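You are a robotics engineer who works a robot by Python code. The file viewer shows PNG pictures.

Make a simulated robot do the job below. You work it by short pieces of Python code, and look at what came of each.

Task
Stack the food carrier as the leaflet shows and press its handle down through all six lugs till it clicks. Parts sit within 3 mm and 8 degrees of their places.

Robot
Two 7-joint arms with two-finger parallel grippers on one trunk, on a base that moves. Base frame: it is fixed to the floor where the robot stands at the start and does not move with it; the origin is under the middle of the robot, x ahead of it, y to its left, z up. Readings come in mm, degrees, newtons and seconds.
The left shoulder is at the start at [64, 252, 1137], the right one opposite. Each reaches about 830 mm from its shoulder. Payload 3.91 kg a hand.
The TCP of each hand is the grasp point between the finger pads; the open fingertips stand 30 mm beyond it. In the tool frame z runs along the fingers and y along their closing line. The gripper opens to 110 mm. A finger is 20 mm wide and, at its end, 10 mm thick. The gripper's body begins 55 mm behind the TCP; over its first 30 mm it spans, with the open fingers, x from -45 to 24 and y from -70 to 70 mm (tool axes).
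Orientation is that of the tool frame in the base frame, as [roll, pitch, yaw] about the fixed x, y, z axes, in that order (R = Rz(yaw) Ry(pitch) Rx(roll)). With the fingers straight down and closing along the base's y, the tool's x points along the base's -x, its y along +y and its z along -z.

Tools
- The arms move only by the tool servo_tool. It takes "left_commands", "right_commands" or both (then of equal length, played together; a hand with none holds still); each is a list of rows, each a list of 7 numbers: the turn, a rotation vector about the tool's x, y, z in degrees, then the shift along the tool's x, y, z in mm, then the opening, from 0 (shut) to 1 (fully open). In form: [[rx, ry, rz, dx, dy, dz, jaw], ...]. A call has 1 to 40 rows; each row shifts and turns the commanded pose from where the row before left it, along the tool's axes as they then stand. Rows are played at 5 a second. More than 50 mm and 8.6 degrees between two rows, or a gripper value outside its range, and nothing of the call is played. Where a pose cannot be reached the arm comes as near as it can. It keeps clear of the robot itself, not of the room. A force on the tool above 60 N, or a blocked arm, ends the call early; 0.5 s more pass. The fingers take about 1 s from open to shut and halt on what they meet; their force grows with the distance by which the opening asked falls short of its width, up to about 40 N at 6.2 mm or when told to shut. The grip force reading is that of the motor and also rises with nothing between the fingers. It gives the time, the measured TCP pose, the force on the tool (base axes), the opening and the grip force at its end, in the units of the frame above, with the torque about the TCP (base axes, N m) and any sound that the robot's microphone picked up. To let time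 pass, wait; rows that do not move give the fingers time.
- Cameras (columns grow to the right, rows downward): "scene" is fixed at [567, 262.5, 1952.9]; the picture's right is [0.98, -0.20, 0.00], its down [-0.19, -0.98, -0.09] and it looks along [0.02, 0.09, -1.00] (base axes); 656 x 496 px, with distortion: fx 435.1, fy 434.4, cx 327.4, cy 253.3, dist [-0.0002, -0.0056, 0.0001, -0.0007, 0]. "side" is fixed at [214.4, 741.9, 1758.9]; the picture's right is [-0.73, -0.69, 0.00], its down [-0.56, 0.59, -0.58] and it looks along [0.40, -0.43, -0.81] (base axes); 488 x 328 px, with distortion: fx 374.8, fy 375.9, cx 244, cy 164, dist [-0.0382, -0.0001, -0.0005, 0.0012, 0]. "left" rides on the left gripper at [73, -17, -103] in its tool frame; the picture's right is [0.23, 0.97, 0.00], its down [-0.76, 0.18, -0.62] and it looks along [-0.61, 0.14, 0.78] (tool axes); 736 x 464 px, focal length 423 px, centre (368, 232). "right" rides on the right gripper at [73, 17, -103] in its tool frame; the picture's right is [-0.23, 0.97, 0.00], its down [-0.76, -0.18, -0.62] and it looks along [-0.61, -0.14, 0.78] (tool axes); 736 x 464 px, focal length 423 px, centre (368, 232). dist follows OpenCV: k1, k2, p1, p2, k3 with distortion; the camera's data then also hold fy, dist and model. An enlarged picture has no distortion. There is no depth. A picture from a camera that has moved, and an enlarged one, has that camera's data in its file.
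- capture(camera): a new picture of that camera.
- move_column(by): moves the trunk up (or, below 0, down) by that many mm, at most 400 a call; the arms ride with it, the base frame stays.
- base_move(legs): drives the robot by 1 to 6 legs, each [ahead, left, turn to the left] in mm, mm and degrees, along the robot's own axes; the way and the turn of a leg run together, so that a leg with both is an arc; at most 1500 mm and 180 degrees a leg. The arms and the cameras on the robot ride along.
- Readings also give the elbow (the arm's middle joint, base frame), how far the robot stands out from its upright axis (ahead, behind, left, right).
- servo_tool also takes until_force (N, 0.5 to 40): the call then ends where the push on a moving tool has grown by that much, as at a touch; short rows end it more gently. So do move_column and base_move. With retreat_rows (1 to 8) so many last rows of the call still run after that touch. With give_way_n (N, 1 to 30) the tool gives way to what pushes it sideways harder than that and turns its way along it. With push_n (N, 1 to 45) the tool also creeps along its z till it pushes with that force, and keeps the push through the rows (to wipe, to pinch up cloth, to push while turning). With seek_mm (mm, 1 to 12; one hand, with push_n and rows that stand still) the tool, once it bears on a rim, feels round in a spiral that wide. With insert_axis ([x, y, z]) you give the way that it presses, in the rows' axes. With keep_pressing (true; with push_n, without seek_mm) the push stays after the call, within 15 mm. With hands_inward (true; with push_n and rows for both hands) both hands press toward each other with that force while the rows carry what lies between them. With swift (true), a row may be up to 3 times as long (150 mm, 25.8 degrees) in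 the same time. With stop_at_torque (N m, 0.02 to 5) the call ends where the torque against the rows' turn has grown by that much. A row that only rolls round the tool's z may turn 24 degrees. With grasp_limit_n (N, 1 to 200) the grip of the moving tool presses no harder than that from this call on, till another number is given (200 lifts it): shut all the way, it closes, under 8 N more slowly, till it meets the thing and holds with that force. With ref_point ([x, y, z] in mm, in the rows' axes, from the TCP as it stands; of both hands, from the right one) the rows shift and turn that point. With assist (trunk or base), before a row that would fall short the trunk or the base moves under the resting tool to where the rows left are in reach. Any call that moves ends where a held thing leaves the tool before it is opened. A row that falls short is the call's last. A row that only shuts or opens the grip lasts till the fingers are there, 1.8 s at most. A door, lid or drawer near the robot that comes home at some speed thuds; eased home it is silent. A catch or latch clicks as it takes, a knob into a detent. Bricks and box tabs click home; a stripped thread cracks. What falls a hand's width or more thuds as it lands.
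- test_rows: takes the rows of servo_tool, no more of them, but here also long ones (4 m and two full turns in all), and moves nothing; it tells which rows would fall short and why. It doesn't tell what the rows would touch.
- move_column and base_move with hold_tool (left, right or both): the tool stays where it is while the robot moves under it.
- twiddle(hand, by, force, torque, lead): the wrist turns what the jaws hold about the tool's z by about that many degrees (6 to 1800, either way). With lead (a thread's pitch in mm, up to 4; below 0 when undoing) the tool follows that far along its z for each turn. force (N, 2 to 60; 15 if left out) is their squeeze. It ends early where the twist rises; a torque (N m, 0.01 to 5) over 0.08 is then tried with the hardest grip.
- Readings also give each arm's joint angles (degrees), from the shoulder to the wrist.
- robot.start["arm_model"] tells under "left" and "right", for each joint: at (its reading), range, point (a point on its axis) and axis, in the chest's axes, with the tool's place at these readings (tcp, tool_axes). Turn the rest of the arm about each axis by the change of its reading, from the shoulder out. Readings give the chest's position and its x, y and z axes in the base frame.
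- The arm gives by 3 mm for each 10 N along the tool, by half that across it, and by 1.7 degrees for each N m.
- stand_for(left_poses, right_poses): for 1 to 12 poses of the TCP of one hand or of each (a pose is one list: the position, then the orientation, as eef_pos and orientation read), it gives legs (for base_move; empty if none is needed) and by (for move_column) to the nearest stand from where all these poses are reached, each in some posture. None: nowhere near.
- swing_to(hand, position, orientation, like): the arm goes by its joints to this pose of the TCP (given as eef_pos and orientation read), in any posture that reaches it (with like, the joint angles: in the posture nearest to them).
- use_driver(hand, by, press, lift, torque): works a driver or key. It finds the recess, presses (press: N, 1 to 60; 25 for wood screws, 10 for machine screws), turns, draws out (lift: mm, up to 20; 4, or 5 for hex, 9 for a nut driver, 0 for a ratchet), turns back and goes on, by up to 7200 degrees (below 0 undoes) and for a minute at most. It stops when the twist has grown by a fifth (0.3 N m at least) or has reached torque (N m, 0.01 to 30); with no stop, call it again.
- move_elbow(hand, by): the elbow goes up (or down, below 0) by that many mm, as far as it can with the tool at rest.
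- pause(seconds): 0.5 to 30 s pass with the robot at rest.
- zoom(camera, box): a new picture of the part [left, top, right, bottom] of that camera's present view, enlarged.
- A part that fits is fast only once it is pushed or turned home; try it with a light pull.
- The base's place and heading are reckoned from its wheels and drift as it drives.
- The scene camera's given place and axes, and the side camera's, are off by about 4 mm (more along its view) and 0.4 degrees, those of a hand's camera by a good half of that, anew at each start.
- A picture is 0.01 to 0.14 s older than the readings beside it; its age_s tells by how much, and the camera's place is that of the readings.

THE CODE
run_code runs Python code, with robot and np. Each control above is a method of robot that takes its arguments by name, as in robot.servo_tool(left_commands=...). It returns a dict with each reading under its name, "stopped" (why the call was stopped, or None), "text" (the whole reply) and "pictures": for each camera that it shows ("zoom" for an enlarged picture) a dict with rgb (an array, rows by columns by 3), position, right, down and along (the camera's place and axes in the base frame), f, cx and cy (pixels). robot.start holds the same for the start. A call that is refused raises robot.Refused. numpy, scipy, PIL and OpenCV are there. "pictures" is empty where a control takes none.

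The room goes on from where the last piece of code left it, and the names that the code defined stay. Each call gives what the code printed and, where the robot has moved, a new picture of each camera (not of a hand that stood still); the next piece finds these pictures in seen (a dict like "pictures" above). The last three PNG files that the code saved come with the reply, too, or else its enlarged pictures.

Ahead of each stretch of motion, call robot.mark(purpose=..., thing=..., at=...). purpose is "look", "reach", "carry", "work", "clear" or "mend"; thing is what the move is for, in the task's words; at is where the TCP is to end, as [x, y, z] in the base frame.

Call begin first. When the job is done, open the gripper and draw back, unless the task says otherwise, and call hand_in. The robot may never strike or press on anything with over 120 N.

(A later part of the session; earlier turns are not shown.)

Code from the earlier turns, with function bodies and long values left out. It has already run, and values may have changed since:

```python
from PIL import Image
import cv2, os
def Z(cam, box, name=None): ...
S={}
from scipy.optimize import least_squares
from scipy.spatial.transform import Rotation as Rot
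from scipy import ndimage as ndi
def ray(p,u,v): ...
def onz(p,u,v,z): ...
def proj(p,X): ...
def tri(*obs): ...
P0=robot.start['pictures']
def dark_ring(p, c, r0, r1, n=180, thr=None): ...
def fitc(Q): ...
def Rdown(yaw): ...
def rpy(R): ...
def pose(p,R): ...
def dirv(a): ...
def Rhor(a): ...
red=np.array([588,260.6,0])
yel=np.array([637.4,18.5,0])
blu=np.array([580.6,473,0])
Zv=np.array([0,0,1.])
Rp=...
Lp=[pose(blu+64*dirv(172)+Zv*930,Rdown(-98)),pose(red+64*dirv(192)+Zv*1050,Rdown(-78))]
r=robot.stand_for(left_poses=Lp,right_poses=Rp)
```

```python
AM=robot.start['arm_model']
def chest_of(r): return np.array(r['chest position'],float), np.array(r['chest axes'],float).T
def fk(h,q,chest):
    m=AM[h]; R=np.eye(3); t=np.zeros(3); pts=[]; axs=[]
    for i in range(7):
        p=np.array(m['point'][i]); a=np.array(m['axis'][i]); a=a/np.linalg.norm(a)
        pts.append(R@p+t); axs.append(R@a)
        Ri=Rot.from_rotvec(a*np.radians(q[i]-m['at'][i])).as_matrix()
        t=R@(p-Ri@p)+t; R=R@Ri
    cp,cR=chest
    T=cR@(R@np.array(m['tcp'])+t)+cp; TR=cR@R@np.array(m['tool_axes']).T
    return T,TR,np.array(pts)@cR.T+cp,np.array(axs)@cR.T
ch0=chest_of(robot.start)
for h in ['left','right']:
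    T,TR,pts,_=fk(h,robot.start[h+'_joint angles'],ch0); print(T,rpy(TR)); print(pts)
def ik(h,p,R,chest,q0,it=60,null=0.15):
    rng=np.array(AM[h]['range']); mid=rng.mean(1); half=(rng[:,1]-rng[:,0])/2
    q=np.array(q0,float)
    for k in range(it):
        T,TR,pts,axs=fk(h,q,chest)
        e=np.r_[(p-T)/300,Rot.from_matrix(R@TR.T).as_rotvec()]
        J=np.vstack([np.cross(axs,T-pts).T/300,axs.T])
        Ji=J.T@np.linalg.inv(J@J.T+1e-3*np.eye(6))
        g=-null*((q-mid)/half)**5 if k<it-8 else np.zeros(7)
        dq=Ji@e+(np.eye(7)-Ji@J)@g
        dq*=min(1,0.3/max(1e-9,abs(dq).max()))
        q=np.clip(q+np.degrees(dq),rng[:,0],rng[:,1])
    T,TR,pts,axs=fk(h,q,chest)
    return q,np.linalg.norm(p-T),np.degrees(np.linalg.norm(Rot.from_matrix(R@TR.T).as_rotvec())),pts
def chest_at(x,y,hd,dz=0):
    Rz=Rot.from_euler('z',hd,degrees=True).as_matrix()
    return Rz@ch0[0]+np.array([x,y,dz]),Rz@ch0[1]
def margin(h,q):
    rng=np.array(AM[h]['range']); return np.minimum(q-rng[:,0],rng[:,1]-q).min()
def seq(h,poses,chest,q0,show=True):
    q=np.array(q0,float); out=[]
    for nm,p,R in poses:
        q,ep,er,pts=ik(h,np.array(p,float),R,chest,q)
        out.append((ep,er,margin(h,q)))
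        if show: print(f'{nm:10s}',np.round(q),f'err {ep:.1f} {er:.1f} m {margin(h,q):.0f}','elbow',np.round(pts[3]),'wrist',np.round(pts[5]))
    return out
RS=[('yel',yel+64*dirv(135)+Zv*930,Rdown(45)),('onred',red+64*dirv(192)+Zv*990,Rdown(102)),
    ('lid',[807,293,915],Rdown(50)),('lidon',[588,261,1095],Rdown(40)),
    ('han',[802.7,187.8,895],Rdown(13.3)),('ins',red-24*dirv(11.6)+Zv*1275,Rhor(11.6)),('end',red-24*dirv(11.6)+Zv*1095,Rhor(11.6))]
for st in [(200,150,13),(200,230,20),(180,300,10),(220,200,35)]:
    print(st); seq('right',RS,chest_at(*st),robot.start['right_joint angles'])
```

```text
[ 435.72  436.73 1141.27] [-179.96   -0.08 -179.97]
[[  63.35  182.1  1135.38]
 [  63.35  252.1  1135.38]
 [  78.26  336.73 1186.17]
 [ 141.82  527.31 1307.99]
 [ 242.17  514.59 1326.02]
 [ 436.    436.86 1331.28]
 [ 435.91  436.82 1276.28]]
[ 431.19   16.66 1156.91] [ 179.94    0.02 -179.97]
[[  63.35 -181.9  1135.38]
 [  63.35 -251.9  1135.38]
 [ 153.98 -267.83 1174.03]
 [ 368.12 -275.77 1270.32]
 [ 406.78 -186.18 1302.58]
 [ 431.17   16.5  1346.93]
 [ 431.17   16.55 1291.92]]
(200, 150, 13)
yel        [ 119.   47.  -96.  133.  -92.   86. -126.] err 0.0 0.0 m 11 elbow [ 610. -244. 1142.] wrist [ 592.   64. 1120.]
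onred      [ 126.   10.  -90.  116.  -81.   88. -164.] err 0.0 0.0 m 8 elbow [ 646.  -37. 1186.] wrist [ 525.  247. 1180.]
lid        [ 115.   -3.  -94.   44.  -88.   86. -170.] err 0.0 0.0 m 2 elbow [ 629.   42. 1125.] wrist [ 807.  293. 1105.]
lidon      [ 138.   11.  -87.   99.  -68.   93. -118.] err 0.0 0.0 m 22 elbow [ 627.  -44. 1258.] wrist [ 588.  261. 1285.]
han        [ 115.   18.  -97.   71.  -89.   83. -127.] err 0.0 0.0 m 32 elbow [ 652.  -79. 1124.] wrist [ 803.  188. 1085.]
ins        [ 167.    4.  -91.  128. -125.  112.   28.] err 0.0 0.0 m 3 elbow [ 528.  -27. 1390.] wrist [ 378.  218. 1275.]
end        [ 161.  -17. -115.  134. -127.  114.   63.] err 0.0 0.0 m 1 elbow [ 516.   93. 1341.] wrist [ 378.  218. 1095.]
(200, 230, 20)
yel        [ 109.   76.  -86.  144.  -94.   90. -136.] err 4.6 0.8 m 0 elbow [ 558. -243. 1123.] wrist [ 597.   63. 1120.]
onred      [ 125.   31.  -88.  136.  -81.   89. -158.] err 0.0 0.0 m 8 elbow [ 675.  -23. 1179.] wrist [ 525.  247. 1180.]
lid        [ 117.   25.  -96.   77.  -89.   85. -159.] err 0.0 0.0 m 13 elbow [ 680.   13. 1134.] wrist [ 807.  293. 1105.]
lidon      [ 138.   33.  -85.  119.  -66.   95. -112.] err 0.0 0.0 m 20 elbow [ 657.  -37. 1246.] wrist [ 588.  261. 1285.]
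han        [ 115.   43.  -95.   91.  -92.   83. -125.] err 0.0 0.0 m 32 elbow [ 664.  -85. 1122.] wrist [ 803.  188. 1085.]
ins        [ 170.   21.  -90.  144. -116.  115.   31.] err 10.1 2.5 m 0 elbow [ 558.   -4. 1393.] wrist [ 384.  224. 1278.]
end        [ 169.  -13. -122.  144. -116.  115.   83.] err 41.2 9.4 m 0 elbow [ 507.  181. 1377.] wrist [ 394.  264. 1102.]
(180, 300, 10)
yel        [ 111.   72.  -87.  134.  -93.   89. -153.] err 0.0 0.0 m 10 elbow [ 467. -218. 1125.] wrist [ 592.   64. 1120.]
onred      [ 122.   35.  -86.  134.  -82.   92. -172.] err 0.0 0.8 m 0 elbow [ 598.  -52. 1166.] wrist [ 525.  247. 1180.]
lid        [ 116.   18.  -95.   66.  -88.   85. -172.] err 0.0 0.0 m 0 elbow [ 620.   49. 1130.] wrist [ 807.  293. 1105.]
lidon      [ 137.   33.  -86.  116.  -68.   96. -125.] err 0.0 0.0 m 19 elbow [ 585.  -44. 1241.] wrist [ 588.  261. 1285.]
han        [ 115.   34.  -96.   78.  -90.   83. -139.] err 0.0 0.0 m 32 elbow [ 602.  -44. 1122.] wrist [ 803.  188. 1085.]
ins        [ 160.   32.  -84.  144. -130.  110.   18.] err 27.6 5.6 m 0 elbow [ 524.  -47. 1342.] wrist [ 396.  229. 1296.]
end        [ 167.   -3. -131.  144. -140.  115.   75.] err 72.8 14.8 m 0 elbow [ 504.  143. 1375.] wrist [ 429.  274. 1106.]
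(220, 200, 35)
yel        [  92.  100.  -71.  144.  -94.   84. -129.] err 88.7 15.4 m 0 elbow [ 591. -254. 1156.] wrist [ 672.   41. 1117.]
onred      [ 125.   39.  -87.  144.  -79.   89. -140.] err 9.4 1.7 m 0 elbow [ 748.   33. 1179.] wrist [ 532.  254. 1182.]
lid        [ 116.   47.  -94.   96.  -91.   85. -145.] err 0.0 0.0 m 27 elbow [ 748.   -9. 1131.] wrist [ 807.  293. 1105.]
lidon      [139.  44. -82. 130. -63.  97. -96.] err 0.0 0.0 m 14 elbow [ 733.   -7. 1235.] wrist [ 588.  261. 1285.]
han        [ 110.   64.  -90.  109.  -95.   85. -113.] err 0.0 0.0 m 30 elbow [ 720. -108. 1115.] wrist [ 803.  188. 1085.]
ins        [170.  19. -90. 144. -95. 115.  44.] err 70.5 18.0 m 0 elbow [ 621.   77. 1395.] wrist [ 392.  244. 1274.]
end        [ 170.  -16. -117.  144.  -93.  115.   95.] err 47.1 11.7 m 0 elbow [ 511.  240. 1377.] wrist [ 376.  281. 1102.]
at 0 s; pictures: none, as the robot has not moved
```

```python
def SF(L=None,R=None):
    kw={}
    if L: kw['left_poses']=L
    if R: kw['right_poses']=R
    r=robot.stand_for(**kw); return r['text'].replace('\n',' ')
print('R han+ins+end',SF(R=Rp[4:7]))
print('L han+ins+end',SF(L=Rp[4:7]))
print('R han+ins',SF(R=Rp[4:6]))
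print('R lid,han',SF(R=[Rp[2],Rp[3],Rp[4]]))
print('L lid,han',SF(L=[Rp[2],Rp[3],Rp[4]]))
print('R 0-4',SF(R=Rp[:5]))
print('R 0-4, L',SF(R=Rp[:5],L=Lp))
print('R ins end',SF(R=Rp[5:7]))
print('L ins end',SF(L=Rp[5:7]))
```

```text
R han+ins+end legs: [[150.0, 0.0, 0.0], [0.0, 0.0, 60.0]] by: 0.0
L han+ins+end legs: [[150.0, 0.0, 0.0], [0.0, 0.0, -15.0]] by: -300.0
R han+ins legs: [[75.0, 75.0, 0.0], [0.0, 0.0, 60.0]] by: 0.0
R lid,han legs: [[150.0, 75.0, 0.0], [0.0, 0.0, 60.0]] by: 0.0
L lid,han legs: [[150.0, 0.0, 0.0], [0.0, 0.0, -15.0]] by: -100.0
R 0-4 legs: [[150.0, 225.0, 0.0], [0.0, 0.0, 30.0]] by: -100.0
R 0-4, L legs: [[150.0, 225.0, 0.0], [0.0, 0.0, 30.0]] by: 100.0
R ins end legs: [[0.0, 150.0, 0.0]] by: 0.0
L ins end legs: [] by: 0.0
at 0 s; pictures: scene, side
```

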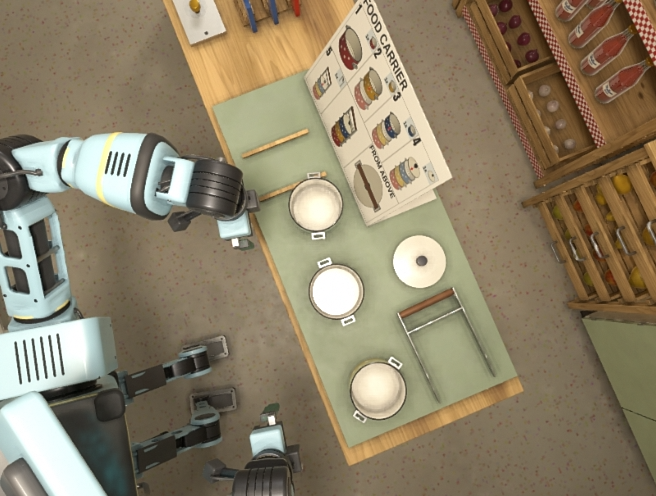

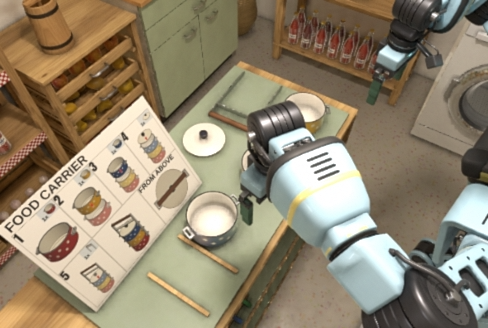

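```python
def slerp(Ra,Rb,t): 
    return Rot.from_rotvec(t*Rot.from_matrix(Rb@Ra.T).as_rotvec()).as_matrix()@Ra
RS=[('yel',yel+64*dirv(-85)+Zv*925,Rdown(5)),('onred',red+64*dirv(-28)+Zv*985,Rdown(62)),
    ('lid',[807,293,915],Rdown(25)),('lidon',[588,261,1095],Rdown(25)),
    ('han',[802.7,187.8,890],Rdown(13.3)),('hanup',[790,160,1100],Rdown(13.3))]
LS=[('blue',blu+64*dirv(127.5)+Zv*925,Rdown(37.5)),('onred',red+64*dirv(146.6)+Zv*1050,Rdown(56.6))]
for st in [(170,130,13),(190,150,13),(160,170,13),(180,130,20),(190,190,5)]:
    print(st); seq('right',RS,chest_at(*st),robot.start['right_joint angles']); seq('left',LS,chest_at(*st),robot.start['left_joint angles'])
```

```text
(170, 130, 13)
yel        [ 115.   62.  -91.  123.  -93.   88. -111.] err 0.0 0.0 m 21 elbow [ 530. -332. 1128.] wrist [ 643.  -45. 1115.]
onred      [ 125.   14.  -94.   92.  -82.   88. -151.] err 0.0 0.0 m 21 elbow [ 619.  -77. 1181.] wrist [ 645.  231. 1175.]
lid        [ 114.  -13.  -92.   23.  -90.   87. -156.] err 12.0 0.4 m 10 elbow [ 574.   72. 1120.] wrist [ 797.  285. 1105.]
lidon      [ 138.    8.  -90.   91.  -69.   93. -109.] err 0.0 0.0 m 22 elbow [ 594.  -46. 1258.] wrist [ 588.  261. 1285.]
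han        [ 114.   11.  -96.   56.  -89.   83. -134.] err 0.0 0.0 m 32 elbow [ 619.  -58. 1116.] wrist [ 803.  188. 1080.]
hanup      [ 135.   14.  -95.   59.  -74.   99. -135.] err 0.0 0.0 m 16 elbow [ 606.  -82. 1236.] wrist [ 790.  160. 1290.]
blue       [-29. 127.  43. 116. 101. -65.  77.] err 0.0 0.0 m 20 elbow [ 306.  679. 1240.] wrist [ 542.  524. 1115.]
onred      [-35. 147.  78. 117. 113. -81. 129.] err 26.9 5.1 m 0 elbow [ 396.  602. 1270.] wrist [ 539.  329. 1246.]
(190, 150, 13)
yel        [ 113.   67.  -90.  128.  -93.   88. -111.] err 0.0 0.0 m 16 elbow [ 529. -332. 1125.] wrist [ 643.  -45. 1115.]
onred      [ 125.   17.  -94.   99.  -82.   88. -147.] err 0.0 0.0 m 25 elbow [ 639.  -78. 1183.] wrist [ 645.  231. 1175.]
lid        [ 115.   -5.  -94.   38.  -88.   86. -148.] err 0.0 0.0 m 18 elbow [ 614.   53. 1124.] wrist [ 807.  293. 1105.]
lidon      [ 139.   11.  -89.   98.  -68.   92. -105.] err 0.0 0.0 m 23 elbow [ 616.  -45. 1260.] wrist [ 588.  261. 1285.]
han        [ 115.   17.  -97.   68.  -89.   82. -129.] err 0.0 0.0 m 33 elbow [ 642.  -73. 1120.] wrist [ 803.  188. 1080.]
hanup      [ 136.   20.  -95.   69.  -74.   98. -131.] err 0.0 0.0 m 17 elbow [ 626.  -96. 1239.] wrist [ 790.  160. 1290.]
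blue       [-28. 127.  42. 122.  99. -64.  82.] err 0.0 0.0 m 20 elbow [ 323.  699. 1243.] wrist [ 542.  524. 1115.]
onred      [-35. 147.  80. 120. 114. -80. 134.] err 36.3 7.1 m 0 elbow [ 415.  621. 1271.] wrist [ 541.  340. 1249.]
(160, 170, 13)
yel        [ 113.   68.  -89.  122.  -93.   88. -118.] err 0.0 0.0 m 22 elbow [ 495. -316. 1125.] wrist [ 643.  -45. 1115.]
onred      [ 125.   21.  -93.   97.  -83.   89. -153.] err 0.0 0.0 m 19 elbow [ 609.  -76. 1179.] wrist [ 645.  231. 1175.]
lid        [ 114.   -8.  -92.   26.  -89.   87. -158.] err 0.0 0.0 m 14 elbow [ 577.   88. 1121.] wrist [ 807.  293. 1105.]
lidon      [ 138.   15.  -90.   97.  -69.   93. -109.] err 0.0 0.0 m 22 elbow [ 590.  -46. 1256.] wrist [ 588.  261. 1285.]
han        [ 114.   17.  -96.   61.  -89.   83. -136.] err 0.0 0.0 m 32 elbow [ 612.  -52. 1117.] wrist [ 803.  188. 1080.]
hanup      [ 135.   20.  -95.   62.  -75.   99. -137.] err 0.0 0.0 m 16 elbow [ 597.  -74. 1235.] wrist [ 790.  160. 1290.]
blue       [-33. 132.  48. 116. 101. -66.  83.] err 0.0 0.0 m 15 elbow [ 324.  705. 1237.] wrist [ 542.  524. 1115.]
onred      [-39. 147.  83. 114. 112. -83. 133.] err 65.6 11.3 m 0 elbow [ 393.  643. 1255.] wrist [ 544.  374. 1252.]
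(180, 130, 20)
yel        [ 110.   74.  -86.  131.  -93.   89. -108.] err 0.0 0.0 m 13 elbow [ 544. -338. 1123.] wrist [ 643.  -45. 1115.]
onred      [ 125.   24.  -94.  102.  -82.   88. -144.] err 0.0 0.0 m 27 elbow [ 657.  -78. 1181.] wrist [ 645.  231. 1175.]
lid        [ 116.    4.  -95.   46.  -87.   86. -143.] err 0.0 0.0 m 27 elbow [ 637.   36. 1126.] wrist [ 807.  293. 1105.]
lidon      [ 139.   17.  -90.  100.  -68.   93. -101.] err 0.0 0.0 m 22 elbow [ 634.  -43. 1258.] wrist [ 588.  261. 1285.]
han        [ 115.   25.  -96.   72.  -90.   82. -126.] err 0.0 0.0 m 33 elbow [ 659.  -83. 1120.] wrist [ 803.  188. 1080.]
hanup      [ 136.   28.  -95.   74.  -74.   98. -127.] err 0.0 0.0 m 17 elbow [ 643. -106. 1237.] wrist [ 790.  160. 1290.]
blue       [-37. 135.  52. 111. 102. -67.  75.] err 0.0 0.0 m 12 elbow [ 298.  674. 1231.] wrist [ 542.  524. 1115.]
onred      [-39. 147.  83. 114. 112. -83. 127.] err 68.7 11.8 m 0 elbow [ 354.  628. 1254.] wrist [ 534.  378. 1253.]
(190, 190, 5)
yel        [ 115.   60.  -92.  121.  -92.   88. -119.] err 0.0 0.0 m 23 elbow [ 489. -312. 1129.] wrist [ 643.  -45. 1115.]
onred      [ 125.   14.  -93.   97.  -82.   88. -154.] err 0.0 0.0 m 18 elbow [ 605.  -75. 1182.] wrist [ 645.  231. 1175.]
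lid        [ 114.  -15.  -93.   27.  -89.   87. -158.] err 0.0 0.0 m 8 elbow [ 576.   89. 1121.] wrist [ 807.  293. 1105.]
lidon      [ 139.    8.  -88.   97.  -68.   92. -110.] err 0.0 0.0 m 23 elbow [ 585.  -47. 1261.] wrist [ 588.  261. 1285.]
han        [ 114.    9.  -96.   60.  -89.   83. -137.] err 0.0 0.0 m 32 elbow [ 609.  -49. 1118.] wrist [ 803.  188. 1080.]
hanup      [ 135.   13.  -94.   62.  -74.   98. -138.] err 0.0 0.0 m 17 elbow [ 593.  -71. 1238.] wrist [ 790.  160. 1290.]
blue       [-19. 122.  34. 131.  96. -64.  93.] err 0.0 0.0 m 13 elbow [ 359.  734. 1248.] wrist [ 542.  524. 1115.]
onred      [-32. 147.  78. 124. 115. -78. 143.] err 25.5 5.5 m 0 elbow [ 472.  625. 1283.] wrist [ 544.  327. 1248.]
at 0 s; pictures: none, as the robot has not moved
```

```python
def path(pa,Ra,pb,Rb,n,nm=''):
    return [(f'{nm}{i}',np.array(pa)+(np.array(pb)-np.array(pa))*i/n,slerp(Ra,Rb,i/n)) for i in range(1,n+1)]
stA=(180,165,16)
RS=[('yel',yel+64*dirv(-85)+Zv*925,Rdown(5)),('onred',red+64*dirv(-28)+Zv*985,Rdown(62)),
    ('blue',blu+64*dirv(-52.5)+Zv*925,Rdown(37.5)),('blueup',blu+64*dirv(-52.5)+Zv*1080,Rdown(37.5)),('onyel',red+64*dirv(-33)+Zv*1045,Rdown(57)),
    ('lid',[807,293,915],Rdown(25)),('lidon',[588,261,1095],Rdown(25)),
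    ('han',[802.7,187.8,890],Rdown(13.3))]
for back in [150,200]:
  ph=red+(back-24)*dirv(14)+Zv*1300
  PS=RS+path([802.7,187.8,890],Rdown(13.3),ph,Rhor(11.6),8,'rot')+path(ph,Rhor(11.6),ph-Zv*205,Rhor(11.6),3,'down')
  print(back); seq('right',PS,chest_at(*stA),robot.start['right_joint angles'])
```

```text
150
yel        [ 110.   74.  -87.  128.  -93.   89. -114.] err 0.0 0.0 m 16 elbow [ 513. -325. 1123.] wrist [ 643.  -45. 1115.]
onred      [ 125.   24.  -93.  103.  -82.   88. -147.] err 0.0 0.0 m 25 elbow [ 641.  -78. 1180.] wrist [ 645.  231. 1175.]
blue       [ 118.  -11.  -96.   65.  -86.   85. -127.] err 0.0 0.0 m 12 elbow [ 595.  116. 1141.] wrist [ 620.  422. 1115.]
blueup     [ 135.  -12.  -91.   58.  -72.   95. -131.] err 0.0 0.0 m 11 elbow [ 575.  119. 1234.] wrist [ 620.  422. 1270.]
onyel      [ 131.   25.  -90.  102.  -76.   93. -143.] err 0.0 0.0 m 22 elbow [ 634.  -82. 1214.] wrist [ 642.  226. 1235.]
lid        [ 116.    3.  -95.   48.  -87.   86. -145.] err 0.0 0.0 m 26 elbow [ 628.   42. 1127.] wrist [ 807.  293. 1105.]
lidon      [ 139.   17.  -89.  102.  -68.   93. -104.] err 0.0 0.0 m 22 elbow [ 621.  -45. 1258.] wrist [ 588.  261. 1285.]
han        [ 115.   24.  -96.   72.  -90.   82. -129.] err 0.0 0.0 m 33 elbow [ 644.  -74. 1120.] wrist [ 803.  188. 1080.]
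rot1       [ 117.   30.  -92.   86.  -94.   77. -113.] err 0.0 0.0 m 38 elbow [ 640. -113. 1135.] wrist [ 767.  168. 1127.]
rot2       [ 118.   35.  -87.   97. -101.   72.  -96.] err 0.0 0.0 m 43 elbow [ 635. -139. 1145.] wrist [ 727.  155. 1165.]
rot3       [ 120.   37.  -84.  106. -110.   70.  -78.] err 0.0 0.0 m 38 elbow [ 631. -152. 1155.] wrist [ 686.  148. 1196.]
rot4       [ 123.   37.  -82.  113. -121.   71.  -59.] err 0.0 0.0 m 31 elbow [ 629. -153. 1169.] wrist [ 646.  151. 1221.]
rot5       [ 128.   35.  -83.  117. -131.   74.  -41.] err 0.0 0.0 m 27 elbow [ 629. -141. 1193.] wrist [ 607.  163. 1242.]
rot6       [ 135.   31.  -87.  118. -140.   80.  -23.] err 0.0 0.0 m 24 elbow [ 625. -119. 1232.] wrist [ 573.  184. 1261.]
rot7       [ 144.   24.  -92.  116. -144.   87.   -6.] err 0.0 0.0 m 20 elbow [ 610.  -87. 1281.] wrist [ 545.  215. 1279.]
rot8       [ 153.   16.  -97.  111. -145.   94.    8.] err 0.0 0.0 m 17 elbow [ 584.  -49. 1327.] wrist [ 524.  253. 1300.]
down1      [ 152.   14. -106.  116. -149.   96.   19.] err 0.0 0.0 m 15 elbow [ 589.  -36. 1319.] wrist [ 524.  253. 1232.]
down2      [ 151.   10. -117.  118. -152.   97.   31.] err 0.0 0.0 m 12 elbow [ 590.  -10. 1311.] wrist [ 524.  253. 1163.]
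down3      [ 148.    3. -126.  118. -154.   99.   43.] err 0.0 0.0 m 10 elbow [ 591.   27. 1295.] wrist [ 524.  253. 1095.]
200
yel        [ 110.   74.  -87.  128.  -93.   89. -114.] err 0.0 0.0 m 16 elbow [ 513. -325. 1123.] wrist [ 643.  -45. 1115.]
onred      [ 125.   24.  -93.  103.  -82.   88. -147.] err 0.0 0.0 m 25 elbow [ 641.  -78. 1180.] wrist [ 645.  231. 1175.]
blue       [ 118.  -11.  -96.   65.  -86.   85. -127.] err 0.0 0.0 m 12 elbow [ 595.  116. 1141.] wrist [ 620.  422. 1115.]
blueup     [ 135.  -12.  -91.   58.  -72.   95. -131.] err 0.0 0.0 m 11 elbow [ 575.  119. 1234.] wrist [ 620.  422. 1270.]
onyel      [ 131.   25.  -90.  102.  -76.   93. -143.] err 0.0 0.0 m 22 elbow [ 634.  -82. 1214.] wrist [ 642.  226. 1235.]
lid        [ 116.    3.  -95.   48.  -87.   86. -145.] err 0.0 0.0 m 26 elbow [ 628.   42. 1127.] wrist [ 807.  293. 1105.]
lidon      [ 139.   17.  -89.  102.  -68.   93. -104.] err 0.0 0.0 m 22 elbow [ 621.  -45. 1258.] wrist [ 588.  261. 1285.]
han        [ 115.   24.  -96.   72.  -90.   82. -129.] err 0.0 0.0 m 33 elbow [ 644.  -74. 1120.] wrist [ 803.  188. 1080.]
rot1       [ 117.   30.  -91.   84.  -94.   77. -114.] err 0.0 0.0 m 38 elbow [ 641. -109. 1135.] wrist [ 773.  170. 1127.]
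rot2       [ 118.   34.  -87.   94. -100.   72.  -98.] err 0.0 0.0 m 43 elbow [ 636. -132. 1145.] wrist [ 740.  158. 1165.]
rot3       [ 120.   36.  -84.  101. -109.   69.  -81.] err 0.0 0.0 m 43 elbow [ 633. -145. 1155.] wrist [ 705.  153. 1196.]
rot4       [ 123.   36.  -82.  107. -120.   68.  -63.] err 0.0 0.0 m 37 elbow [ 632. -145. 1168.] wrist [ 670.  157. 1221.]
rot5       [ 127.   34.  -83.  111. -131.   70.  -45.] err 0.0 0.0 m 33 elbow [ 632. -134. 1189.] wrist [ 638.  170. 1242.]
rot6       [ 133.   30.  -87.  111. -141.   75.  -27.] err 0.0 0.0 m 23 elbow [ 628. -113. 1224.] wrist [ 610.  193. 1261.]
rot7       [ 142.   24.  -93.  109. -147.   81.   -9.] err 0.0 0.0 m 17 elbow [ 616.  -82. 1269.] wrist [ 588.  225. 1279.]
rot8       [ 151.   16.  -99.  102. -148.   87.    6.] err 0.0 0.0 m 16 elbow [ 592.  -43. 1314.] wrist [ 573.  265. 1300.]
down1      [ 149.   14. -108.  107. -152.   88.   16.] err 0.0 0.0 m 12 elbow [ 598.  -34. 1303.] wrist [ 573.  265. 1232.]
down2      [ 147.   11. -117.  110. -156.   90.   27.] err 0.0 0.0 m 8 elbow [ 602.  -14. 1292.] wrist [ 573.  265. 1163.]
down3      [ 145.    6. -126.  109. -158.   92.   38.] err 0.0 0.0 m 6 elbow [ 604.   16. 1275.] wrist [ 573.  265. 1095.]
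at 0 s; pictures: none, as the robot has not moved
```

```python
S0=dict(S)
robot.mark(purpose='reach',thing='food carrier parts on the table',at=[591,298,1160])
r=robot.base_move(legs=[[201,139,16]])
print(r['text'])
```

```text
time: 2.2
left_eef_pos: [479.1, 707.0, 1142.4]
left_orientation: [-180.0, 0.0, -163.7]
left_force: [1.6, 0.4, -0.3]
left_torque: [0.0, 0.03, 0.0]
left_grip_width: 110.2
left_grasp_force: 0.0
left_joint angles: [10.5, 122.0, 26.4, 99.5, 121.3, -91.5, 21.9]
left_elbow: [170.0, 711.7, 1310.6]
right_eef_pos: [591.1, 301.3, 1157.5]
right_orientation: [179.9, 0.0, -163.7]
right_force: [0.1, 0.0, -0.3]
right_torque: [0.0, -0.04, 0.01]
right_grip_width: 109.8
right_grasp_force: 0.0
right_joint angles: [139.9, 9.2, -81.4, 88.1, -67.1, 102.2, -96.9]
right_elbow: [613.3, 4.5, 1270.3]
trunk travel left (down, up): [-400.0, 114.0]
robot x, y, heading: [181.7, 165.7, 16.4]
stands out: [485.0, 291.0, 605.0, 338.0]
chest position: [226.6, 178.3, 1145.0]
chest axes: [[0.8568, 0.2498, -0.4512], [-0.2801, 0.96, -0.0005], [0.433, 0.1268, 0.8924]]
at 2 s; pictures: scene, right, left, side
```

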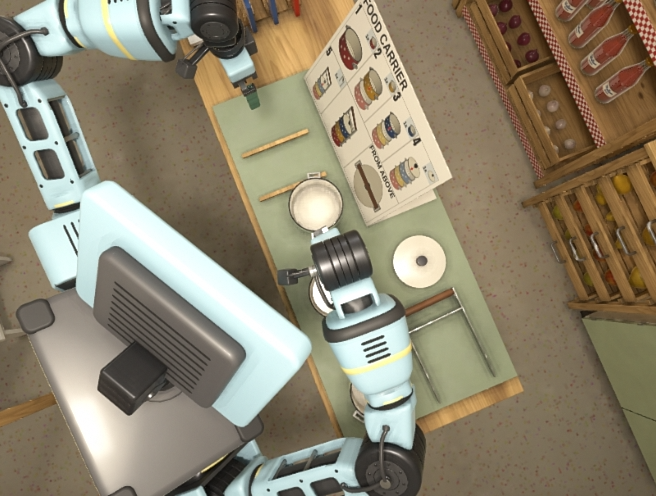

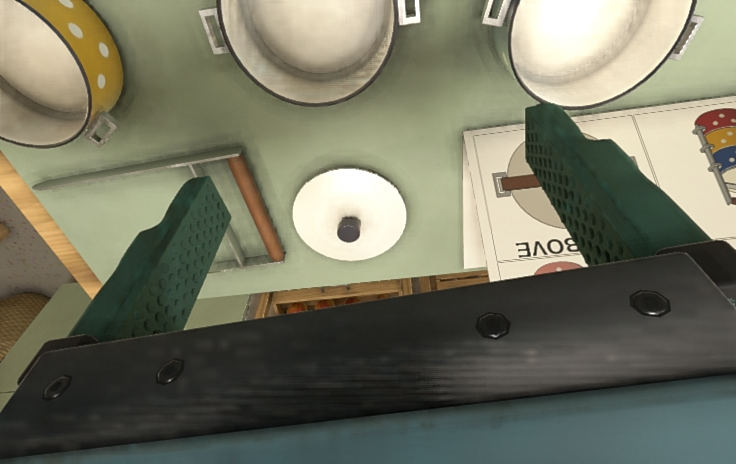

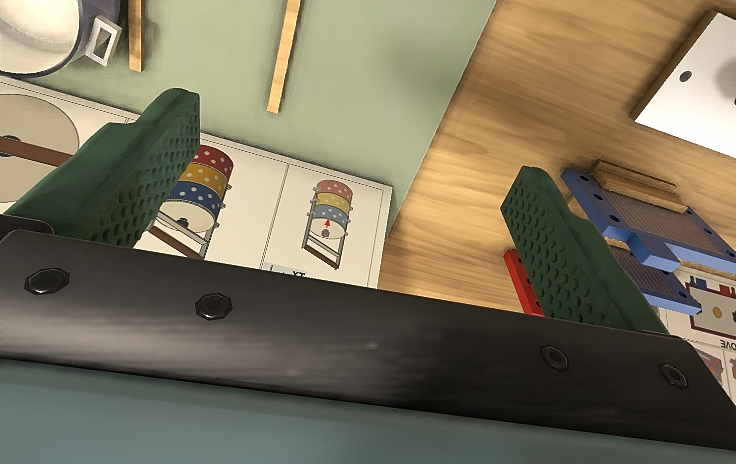

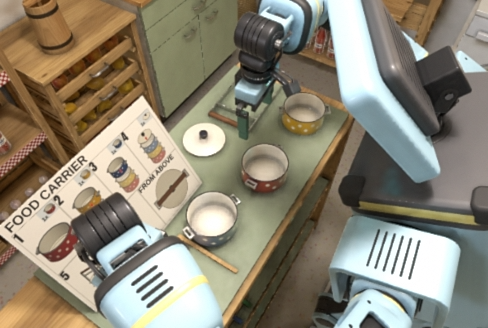

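```python
stateA=r
def ZH(cam,box,name=None,st=None):
    p=Z(cam,box,name); return p
S['Rred']=Z('right',[185,0,435,158],'z1.png')
S['Rblue']=Z('right',[470,0,720,158],'z2.png')
S['Rlid']=Z('right',[200,135,420,274],'z3.png')
S['Ryel2']=Z('right',[0,20,230,200])
for k in ['Rred','Rblue','Rlid','Ryel2']: print({kk:(v if kk!='rgb' else v.shape) for kk,v in S[k].items()})
```

```text
{'position': array([ 516.8,  299.1, 1260.9]), 'right': array([-0.06,  1.  , -0.  ]), 'down': array([0.78, 0.04, 0.62]), 'along': array([ 0.62,  0.03, -0.78]), 'f': 1242.3, 'cx': 538.3, 'cy': 681.3, 'age_s': 0.098, 'rgb': (464, 736, 3)}
{'position': array([ 516.8,  299.1, 1260.9]), 'right': array([-0.06,  1.  , -0.  ]), 'down': array([0.78, 0.04, 0.62]), 'along': array([ 0.62,  0.03, -0.78]), 'f': 1242.3, 'cx': -298.6, 'cy': 681.3, 'age_s': 0.098, 'rgb': (464, 736, 3)}
{'position': array([ 516.8,  299.1, 1260.9]), 'right': array([-0.06,  1.  , -0.  ]), 'down': array([0.78, 0.04, 0.62]), 'along': array([ 0.62,  0.03, -0.78]), 'f': 1412.1, 'cx': 561.6, 'cy': 323.8, 'age_s': 0.098, 'rgb': (464, 736, 3)}
{'position': array([ 516.8,  299.1, 1260.9]), 'right': array([-0.06,  1.  , -0.  ]), 'down': array([0.78, 0.04, 0.62]), 'along': array([ 0.62,  0.03, -0.78]), 'f': 1090.4, 'cx': 948.6, 'cy': 546.5, 'age_s': 0.098, 'rgb': (464, 736, 3)}
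at 2 s; pictures: z1.png, z2.png, z3.png
```

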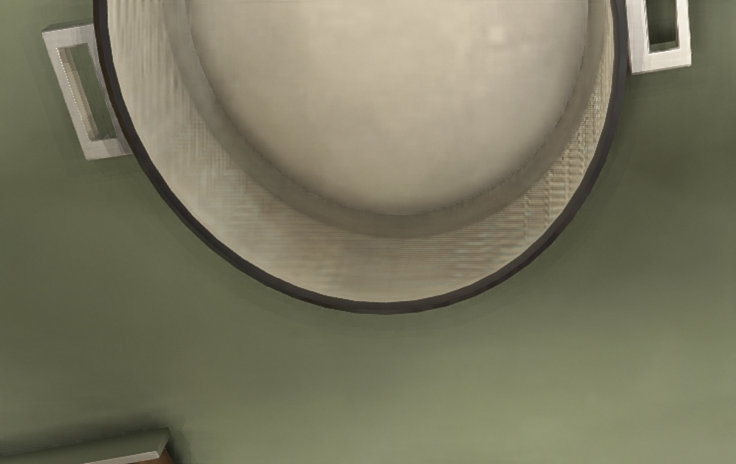

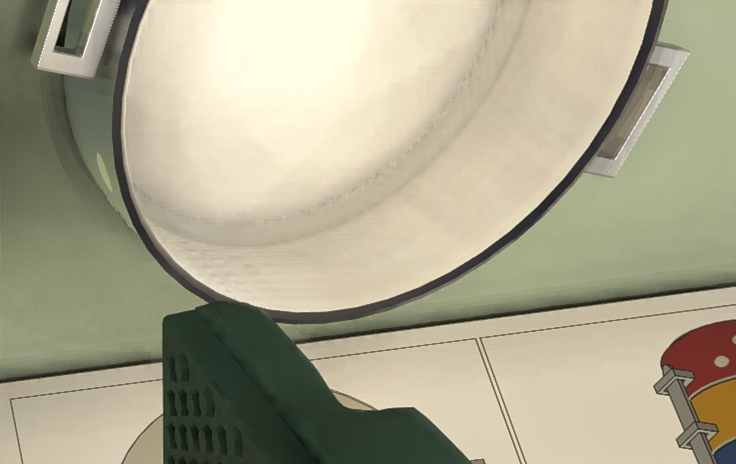

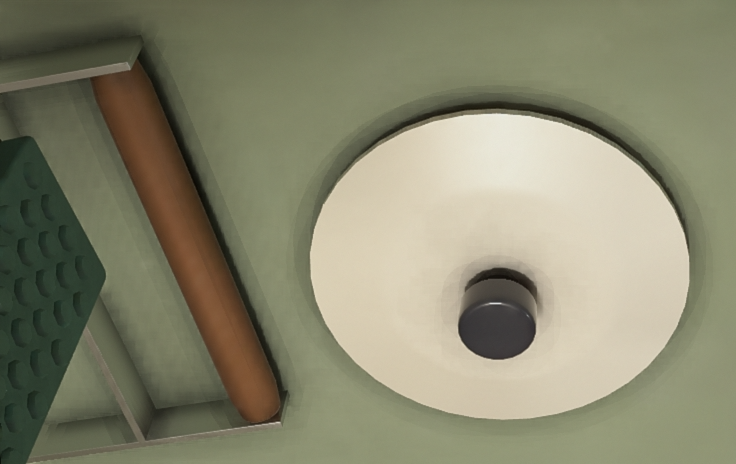

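```python
S['sred']=Z('side',[222,138,308,196],'z1.png')
S['syel']=Z('side',[262,85,348,143],'z2.png')
Image.fromarray(S['Ryel2']['rgb']).save('z3.png')
S['L2']=Z('left',[0,0,200,126])
```

```text
at 2 s; pictures: z1.png, z2.png, z3.png
```

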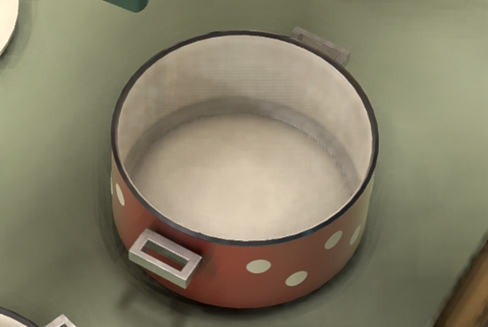

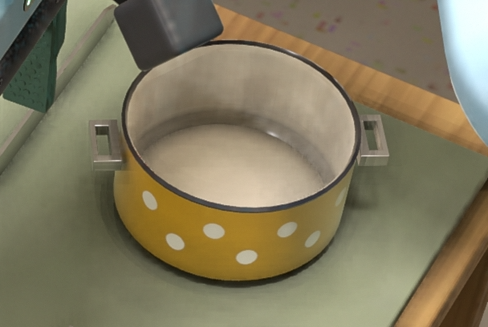

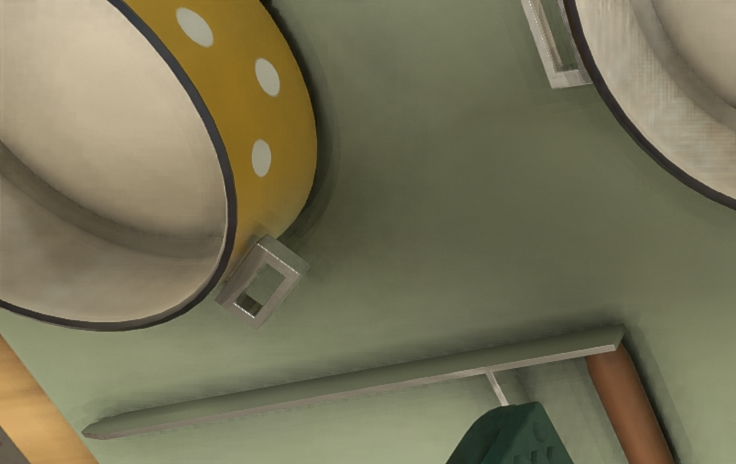

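```python
# ---- bundle adjustment ----
PAR={}; PRI={}
def addp(n,v,s=None):
    PAR[n]=np.atleast_1d(np.array(v,float)); 
    if s is not None: PRI[n]=(PAR[n].copy(),np.broadcast_to(np.array(s,float),PAR[n].shape).copy())
addp('scene',np.zeros(6),[4,4,7,.4,.4,.4]); addp('side',np.zeros(6),[4,4,7,.4,.4,.4])
addp('left',np.zeros(6),[2.3,2.3,3,.25,.25,.25]); addp('right',np.zeros(6),[2.3,2.3,3,.25,.25,.25])
addp('st0',np.zeros(3),[5,5,.6])
addp('red',[588,260.6,101.6]); addp('yel',[637.4,18.5,44.7]); addp('blue',[580.6,473,82.5])
addp('tin',[64.2,926,915,82.5,16,67]) # r_mid,z_rim,z_lug,lug r_out,half w,lug r_in
VIEW={}
def addview(name,cam,stand,posekey=None):
    VIEW[name]=(cam,stand,posekey)
    if posekey and posekey not in PAR: addp(posekey,np.zeros(6),[.8,.8,.8,.07,.07,.07])
def corr(p,cam,stand='A',posekey=None,P=None):
    P=P or PAR
    q=dict(p); Rc=np.c_[p['right'],p['down'],p['along']]; 
    U,_,Vt=np.linalg.svd(Rc); Rc=U@Vt
    d=P[cam]+(P[posekey] if posekey else 0)
    o=np.array(p['position'])+Rc@d[:3]; Rc=Rc@cv2.Rodrigues(np.radians(d[3:]))[0]
    if cam in('scene','side'): stand='st0'
    if stand!='A':
        s=P[stand]; Rz=cv2.Rodrigues(np.array([0,0,np.radians(s[2])]))[0]; c=np.array([180,165,0.])
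        o=Rz@(o-c)+c+np.array([s[0],s[1],0]); Rc=Rz@Rc
    q['position']=o; q['right'],q['down'],q['along']=Rc.T
    return q
def V(name,P=None): return corr(S[name],*VIEW[name],P=P)
for k in ['blue','red','yel','hanA','hanB','lid','sticks','corner']: addview(k,'scene','st0')
for k in ['sblue','slid','shan','shanA','shanB','ssticks','sred','syel']: addview(k,'side','st0')
for k in ['Lblue','Lred']: addview(k,'left','st0','pL0')
addview('Ryel','right','st0','pR0')
for k in ['Rred','Rblue','Rlid','Ryel2']: addview(k,'right','A','pR1')
addview('L2','left','A','pL1')
def band(p,c,r,z,n=120,w=10,maxw=None):
    g=ndi.gaussian_filter(p['rgb'].astype(float).max(2),0.6); H,W=g.shape
    a=np.linspace(0,2*np.pi,n,endpoint=False)
    f=lambda a,r:proj(p,np.c_[c[0]+r*np.cos(a),c[1]+r*np.sin(a),np.full(len(a),z)])
    uv=f(a,r); t=f(a+1e-3,r)-uv; t/=np.linalg.norm(t,axis=1)[:,None]; nr=np.c_[t[:,1],-t[:,0]]
    sc=p['f']/np.linalg.norm(np.array([c[0],c[1],z])-p['position'])
    out=[]; L=w+4*sc
    for q,m in zip(uv,nr):
        s=np.arange(-L,L,0.25); X=q+np.outer(s,m)
        if X[:,0].min()<1 or X[:,0].max()>W-2 or X[:,1].min()<1 or X[:,1].max()>H-2: continue
        v=ndi.map_coordinates(g,[X[:,1],X[:,0]],order=1)
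        vs=ndi.gaussian_filter1d(v,max(1,3*sc)); vs[abs(s)>w]=999
        i=np.argmin(vs); lo=v[max(0,i-3):i+4].mean(); k=int(4*4*sc)
        hl=v[max(0,i-k):i+1].max(); hr=v[i:i+k].max()
        if min(hl,hr)-lo<22: continue
        j=i
        while j>0 and v[j]<(lo+hl)/2: j-=1
        l=i
        while l<len(v)-1 and v[l]<(lo+hr)/2: l+=1
        wd=(s[l]-s[j])/sc
        if wd>5.5 or wd<1.5: continue
        out.append(q+m*(s[l]+s[j])/2)
    return np.array(out).reshape(-1,2)
def rays(p,uv):
    d=p['along']+np.outer((uv[:,0]-p['cx'])/p['f'],p['right'])+np.outer((uv[:,1]-p['cy'])/p['f'],p['down']); return d
def onzs(p,uv,z):
    d=rays(p,np.asarray(uv,float).reshape(-1,2)); return p['position']+d*((z-p['position'][2])/d[:,2])[:,None]
RIM=[]; LUG=[]; PTS=[]
def lugpt(t,tin,side,sgn,outer=True,dz=0):
    a=t[2]+(0 if side>0 else 180); return np.array([t[0],t[1],tin[2]+dz])+dirv(a)*(tin[3] if outer else tin[5])+dirv(a+90)*sgn*tin[4]
def addlug(view,obj,uv):
    p=V(view); best=min([(np.linalg.norm(proj(p,lugpt(PAR[obj],PAR['tin'],s,g,o))[0]-uv),s,g,o) for s in(1,-1) for g in(1,-1) for o in(True,False)])
    LUG.append((view,obj,best[1:],np.array(uv,float))); return round(best[0],1)
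def addpt(name,obs):
    if name not in PAR: addp(name,tri(*[(V(v),*uv) for v,uv in obs])[0])
    for v,uv in obs: PTS.append((v,name,np.array(uv,float)))
def resid(P,detail=False):
    C={}; 
    def G(v):
        if v not in C: C[v]=V(v,P)
        return C[v]
    out=[]; lab=[]
    for v,obj,uv in RIM:
        Q=onzs(G(v),uv,P['tin'][1]); e=np.hypot(*(Q[:,:2]-P[obj][:2]).T)-P['tin'][0]
        out.append(e/0.35/np.sqrt(max(1,len(e)/25))); lab.append(('rim',v,obj,np.sqrt(np.median(e**2))))
    for v,obj,k,uv in LUG:
        e=proj(G(v),lugpt(P[obj],P['tin'],*k))[0]-uv; out.append(e/1.3); lab.append(('lug',v,obj,e))
    for v,n,uv in PTS:
        e=proj(G(v),P[n])[0]-uv; out.append(e/1.5); lab.append(('pt',v,n,e))
    if detail: return lab
    return np.concatenate(out)
def solve(free=None):
    names=free or list(PAR); sizes=[len(PAR[n]) for n in names]; idx=np.cumsum([0]+sizes)
    def un(x):
        P=dict(PAR)
        for n,a,b in zip(names,idx[:-1],idx[1:]): P[n]=x[a:b]
        return P
    def f(x):
        P=un(x); e=resid(P); e=np.sign(e)*np.sqrt(2*4*(np.sqrt(1+e*e/4)-1))
        return np.concatenate([e]+[(P[n]-PRI[n][0])/PRI[n][1] for n in names if n in PRI])
    r=least_squares(f,np.concatenate([PAR[n] for n in names]),max_nfev=15,x_scale='jac')
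    PAR.update({k:v.copy() for k,v in un(r.x).items()})
    sd=np.sqrt(np.diag(np.linalg.pinv(r.jac.T@r.jac)))
    return {n:sd[a:b] for n,a,b in zip(names,idx[:-1],idx[1:])}
L_=[('blue','blue',[(303,459),(382,454),(275,62),(352,57)]),
('red','red',[(217,76),(289,47),(371,457),(444,427),(230,112),(303,82),(357,421),(431,391)]),
('yel','yel',[(179,405),(245,452),(473,99),(407,53)]),
('Lblue','blue',[(162,164),(143,238),(588,298),(550,361)]),
('Lred','red',[(571,239),(580,320)]),
('Ryel','yel',[(197,140),(151,205),(512,383),(565,332)]),
('sblue','blue',[(154,254),(124,217)]),
('sred','red',[(129,250),(186,279),(146,229),(201,257)]),
('syel','yel',[(89,121),(91,162),(380,114),(389,155)]),
('Rred','red',[(43,32),(86,159),(691,66)]),
('Rblue','blue',[(38,68),(689,53),(615,177)]),
('Ryel2','yel',[(304,275),(258,329)]),('Ryel2','red',[(553,88)])]
for v,o,l in L_: print(v,[addlug(v,o,uv) for uv in l])
addpt('knob',[('lid',(340,246)),('shanA',(22,285)),('Rlid',(497,330))])
addpt('hTR',[('hanA',(435,108)),('shanA',(50,166)),('Rlid',(280,424))])
addpt('hTL',[('hanA',(107,261)),('Rlid',(130,66)),('Ryel2',(616,347))])
addpt('hCR',[('hanA',(491,228)),('shanA',(103,106)),('Rlid',(143,441))])
addpt('hCL',[('hanA',(165,379)),('Ryel2',(488,371))])
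addpt('tipL',[('hanB',(208,442)),('shanB',(402,167)),('Ryel2',(84,432))])
addpt('tipR',[('hanB',(536,284)),('shanB',(177,81))])
addpt('matc',[('corner',(460,217)),('shanB',(121,44))])
sd=solve()
for k in PAR: print(k,PAR[k],sd[k])
```

```text
blue [np.float64(4.3), np.float64(3.9), np.float64(0.3), np.float64(1.5)]
red [np.float64(4.9), np.float64(4.1), np.float64(2.9), np.float64(3.6), np.float64(3.1), np.float64(3.0), np.float64(1.7), np.float64(1.2)]
yel [np.float64(5.8), np.float64(3.6), np.float64(4.1), np.float64(4.3)]
Lblue [np.float64(11.0), np.float64(9.3), np.float64(19.6), np.float64(18.4)]
Lred [np.float64(8.7), np.float64(16.5)]
Ryel [np.float64(10.5), np.float64(10.9), np.float64(1.6), np.float64(1.2)]
sblue [np.float64(7.5), np.float64(7.1)]
sred [np.float64(5.6), np.float64(6.8), np.float64(3.4), np.float64(5.6)]
syel [np.float64(1.6), np.float64(3.8), np.float64(7.4), np.float64(7.9)]
Rred [np.float64(9.8), np.float64(3.1), np.float64(15.0)]
Rblue [np.float64(6.1), np.float64(15.3), np.float64(12.2)]
Ryel2 [np.float64(8.5), np.float64(6.8)]
Ryel2 [np.float64(3.9)]
code20:97: RuntimeWarning: invalid value encountered in sqrt
  sd=np.sqrt(np.diag(np.linalg.pinv(r.jac.T@r.jac)))
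scene [-0.38 -0.8   7.83 -0.23  0.1  -0.19] [3.34 3.03 3.96 0.17 0.21 0.17]
side [-0.79  1.85 -0.11  0.12  0.12  0.11] [2.83 2.85 4.25 0.15 0.15 0.17]
left [ 0.23  1.52 -0.71 -0.03  0.07 -0.11] [1.9  1.85 2.16 0.22 0.22 0.17]
right [-1.38 -0.21 -0.06  0.01 -0.21 -0.01] [1.99 1.79 2.2  0.16 0.15 0.15]
st0 [ 0.87 -2.22  0.23] [1.72 2.24 0.19]
red [589.92 256.92 101.25] [2.45 2.33 0.22]
yel [641.1   15.92  45.15] [2.82 3.33 0.27]
blue [581.08 468.74  83.42] [2.44 2.03 0.22]
tin [-2593804.48  -741649.92      912.75       81.09       15.58       66.09] [0.    nan 3.17 0.47 0.12 0.45]
pL0 [ 0.03  0.18 -0.05 -0.    0.01 -0.01] [0.78 0.78 0.79 0.07 0.07 0.07]
pR0 [-0.23  0.03 -0.04  0.   -0.01 -0.  ] [0.79 0.76 0.75 0.07 0.07 0.07]
pR1 [ 0.06 -0.05  0.03  0.   -0.01  0.  ] [0.79 0.76 0.75 0.07 0.07 0.07]
pL1 [-0. -0. -0. -0. -0. -0.] [0.8  0.8  0.8  0.07 0.07 0.07]
knob [807.17 290.48 899.94] [3.26 2.47 3.58]
hTR [872.38 211.92 879.44] [3.63 2.84 3.82]
hTL [727.91 176.79 879.02] [3.04 2.78 3.82]
hCR [884.89 160.01 878.33] [3.72 3.07 3.85]
hCL [740.96 125.38 880.04] [3.12 3.02 3.89]
tipL [784.23 -54.64 872.53] [3.44 3.95 3.78]
tipR [928.07 -18.04 874.16] [4.16 4.06 4.44]
matc [986.09 -28.65 862.81] [4.57 4.26 4.72]
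at 2 s; pictures: none, as the robot has not moved
```

```python
PAR['tin'][:2]=[64.2,926]
RV=[('blue','blue'),('red','red'),('yel','yel'),('Lblue','blue'),('Lred','red'),('Ryel','yel'),('sblue','blue'),('sred','red'),('syel','yel'),('Rred','red'),('Rblue','blue'),('Ryel2','yel'),('Ryel2','red'),('L2','blue')]
def rerim(w):
    RIM.clear()
    for v,o in RV:
        uv=band(V(v),PAR[o],PAR['tin'][0],PAR['tin'][1],w=w)
        if len(uv)>5: RIM.append((v,o,uv))
for w in (14,5):
    rerim(w); sd=solve()
for k in PAR: print(k,PAR[k],sd[k])
for l in resid(PAR,True):
    if l[0]=='rim' or np.linalg.norm(l[3])>2: print(l)
print([(v,len(uv)) for v,o,uv in RIM])
```

```text
scene [-1.31 -1.68  8.49 -0.3   0.13 -0.15] [2.95 2.2  3.71 0.1  0.17 0.15]
side [0.83 0.95 0.47 0.12 0.08 0.1 ] [2.33 2.01 3.75 0.07 0.11 0.13]
left [-0.65  1.44  0.71 -0.07  0.09 -0.11] [1.69 1.65 2.03 0.13 0.14 0.13]
right [-0.51 -0.16 -1.35  0.01 -0.25 -0.03] [1.91 1.65 2.07 0.1  0.13 0.14]
st0 [ 0.39 -1.9   0.29] [1.36 1.95 0.18]
red [588.61 257.71 101.34] [2.11 2.16 0.2 ]
yel [639.79  16.86  45.21] [2.52 3.17 0.25]
blue [579.78 468.78  83.44] [2.03 1.69 0.21]
tin [ 63.72 925.99 914.58  80.88  15.57  65.86] [0.34 2.87 2.93 0.44 0.11 0.42]
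pL0 [ 0.31  0.06  0.17 -0.    0.02 -0.  ] [0.73 0.71 0.75 0.07 0.07 0.07]
pR0 [-0.45  0.14 -0.    0.01 -0.03 -0.01] [0.73 0.7  0.68 0.06 0.07 0.07]
pR1 [ 0.39 -0.16 -0.09 -0.    0.01  0.  ] [0.73 0.7  0.68 0.06 0.07 0.07]
pL1 [-0.38  0.11 -0.12 -0.   -0.01 -0.01] [0.74 0.72 0.77 0.07 0.07 0.07]
knob [805.46 291.24 901.98] [2.89 2.31 3.26]
hTR [870.72 212.82 881.33] [3.25 2.69 3.43]
hTL [726.77 177.74 880.48] [2.71 2.63 3.55]
hCR [883.3  160.98 880.14] [3.35 2.91 3.45]
hCL [739.79 126.28 881.44] [2.79 2.87 3.62]
tipL [783.06 -53.54 874.09] [3.14 3.75 3.42]
tipR [926.6  -16.96 875.76] [3.78 3.82 3.87]
matc [984.61 -27.56 864.33] [4.13 3.99 4.04]
('rim', 'blue', 'blue', np.float64(0.08998161773777724))
('rim', 'red', 'red', np.float64(0.049787854163419354))
('rim', 'yel', 'yel', np.float64(0.09298731114633685))
('rim', 'Lblue', 'blue', np.float64(0.09207024871720648))
('rim', 'Lred', 'red', np.float64(0.11479084868924087))
('rim', 'Ryel', 'yel', np.float64(0.07778558692262769))
('rim', 'sblue', 'blue', np.float64(0.07547512565609793))
('rim', 'sred', 'red', np.float64(0.11178838100364467))
('rim', 'syel', 'yel', np.float64(0.10214676706380743))
('rim', 'Rred', 'red', np.float64(0.05737704082537931))
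('rim', 'Rblue', 'blue', np.float64(0.1032185512443634))
('rim', 'Ryel2', 'yel', np.float64(0.07902008676771288))
('rim', 'Ryel2', 'red', np.float64(0.027347738011414435))
('rim', 'L2', 'blue', np.float64(0.10020303293989485))
('lug', 'yel', 'yel', array([-1.84,  1.02]))
('lug', 'Lblue', 'blue', array([-2.23,  0.3 ]))
('lug', 'Lred', 'red', array([-7.1 , -0.48]))
('lug', 'syel', 'yel', array([ 2.38, -0.26]))
('lug', 'Rblue', 'blue', array([-2.19, -1.35]))
('lug', 'Rblue', 'blue', array([-2.53, -0.21]))
('lug', 'Ryel2', 'yel', array([-3.56, -1.36]))
[('blue', 119), ('red', 119), ('yel', 118), ('Lblue', 119), ('Lred', 74), ('Ryel', 114), ('sblue', 109), ('sred', 112), ('syel', 113), ('Rred', 59), ('Rblue', 62), ('Ryel2', 51), ('Ryel2', 21), ('L2', 25)]
at 2 s; pictures: none, as the robot has not moved
```

```python
from scipy.interpolate import CubicSpline, PchipInterpolator
def Rof(o): return Rot.from_euler('xyz',o,degrees=True).as_matrix()
CMD={'p':np.array([591.2,301.5,1157.6]),'R':Rof(stateA['right_orientation']),'j':1.0}
LAST=stateA
def mkrows(wps,vmax=38,wmax=7.0,blend=60,start=None,ease=2,jaw_end=1.0):
    """wps: list of (p,R,jaw); corners are rounded; returns rows and poses"""
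    st=start or CMD
    Ps=[np.array(st['p'],float)]+[np.array(w[0],float) for w in wps]; Rs=[st['R']]+[w[1] for w in wps]; Js=[st['j']]+[w[2] for w in wps]
    seg=[max(np.linalg.norm(Ps[i+1]-Ps[i])/vmax,np.degrees(Rot.from_matrix(Rs[i+1]@Rs[i].T).magnitude())/wmax,1e-3) for i in range(len(wps))]
    T=np.r_[0,np.cumsum(seg)]
    def lin(t):
        i=min(np.searchsorted(T,t,side='right')-1,len(seg)-1); f=(t-T[i])/seg[i]
        return Ps[i]+f*(Ps[i+1]-Ps[i]),slerp(Rs[i],Rs[i+1],f),Js[i]+f*(Js[i+1]-Js[i])
    def at(t):
        for i in range(1,len(T)-1):
            b=min(blend/vmax,seg[i-1]*0.5,seg[i]*0.5)
            if abs(t-T[i])<b:
                f=(t-T[i]+b)/(2*b); A=lin(T[i]-b); B=lin(T[i]+b); M=(Ps[i],Rs[i],Js[i])
                mix=lambda X,Y:(X[0]+f*(Y[0]-X[0]),slerp(X[1],Y[1],f),X[2]+f*(Y[2]-X[2]))
                return mix(mix(A,M),mix(M,B))
        return lin(t)
    n=int(np.ceil(T[-1]+ease)); w=np.minimum(1,np.minimum(np.arange(1,n+1),np.arange(n,0,-1))/(ease+1.))
    ts=np.cumsum(w)/w.sum()*T[-1]
    rows=[]; p,R=Ps[0],Rs[0]; poses=[]
    for t in ts:
        p2,R2,j=at(min(t,T[-1]))
        rows.append([*map(float,np.degrees(Rot.from_matrix(R.T@R2).as_rotvec())),*map(float,R.T@(p2-p)),float(np.clip(j,0,1))]); p,R=p2,R2; poses.append((p,R,j))
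    return rows,poses
def brief(r):
    print('t',r['time'],'pos',r['right_eef_pos'],'ori',r['right_orientation'],'F',r['right_force'],'T',r['right_torque'],'w',r['right_grip_width'],'gf',r['right_grasp_force'],'stopped',r['stopped'])
    print('  q',r['right_joint angles'],'elbow',r['right_elbow'],'chest',r['chest position'],'cmd',CMD['p'],rpy(CMD['R']))
    ex=[l for l in r['text'].split('\n') if not any(l.startswith(k) for k in ('time','left_','right_','trunk','robot x','stands','chest'))]
    if ex: print('  ',ex)
def play(rows,poses,**kw):
    global LAST
    r=robot.servo_tool(right_commands=rows,**kw); LAST=r
    CMD['p'],CMD['R'],CMD['j']=poses[-1]
    if r['stopped']:
        CMD['p']=np.array(r['right_eef_pos'],float); CMD['R']=Rof(r['right_orientation'])
    brief(r); return r
def go(wps,test=True,kw={},**k):
    rows,poses=mkrows(wps,**k)
    if test:
        t=robot.test_rows(right_commands=rows); print(len(rows),'rows; test:',t['text'][:400])
    return rows,poses
yc=np.r_[PAR['yel'][:2],0]
phi=-90
g=yc+64*dirv(phi)
rows,poses=go([(g+Zv*1040+np.array([0,25,0]),Rdown(2),0.45),(g+Zv*985,Rdown(0),0.4)])
print(np.array(rows))
```

```text
13 rows; test: every row is in reach
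[[  0.    -0.     0.51   1.57 -11.54   4.16   0.98]
 [  0.01  -0.     1.02   2.94 -23.11   8.33   0.94]
 [  0.01  -0.     1.53   3.79 -34.73  12.49   0.88]
 [  0.01  -0.     1.53   2.87 -34.82  12.5    0.82]
 [  0.01  -0.     1.53   1.94 -34.88  12.51   0.77]
 [  0.01  -0.     1.53   1.01 -34.92  12.51   0.71]
 [  0.01  -0.     1.53   0.08 -34.93  12.52   0.65]
 [  0.01  -0.     1.53  -0.85 -34.92  12.53   0.59]
 [  0.01  -0.     1.53  -1.78 -34.88  12.53   0.53]
 [  0.01  -0.     1.51  -2.48 -33.65  13.81   0.47]
 [  0.    -0.     1.35  -1.13 -23.51  24.83   0.43]
 [  0.    -0.     0.82   0.17 -10.44  22.29   0.41]
 [  0.    -0.     0.41   0.04  -5.12  11.26   0.4 ]]
at 2 s; pictures: scene, side
```

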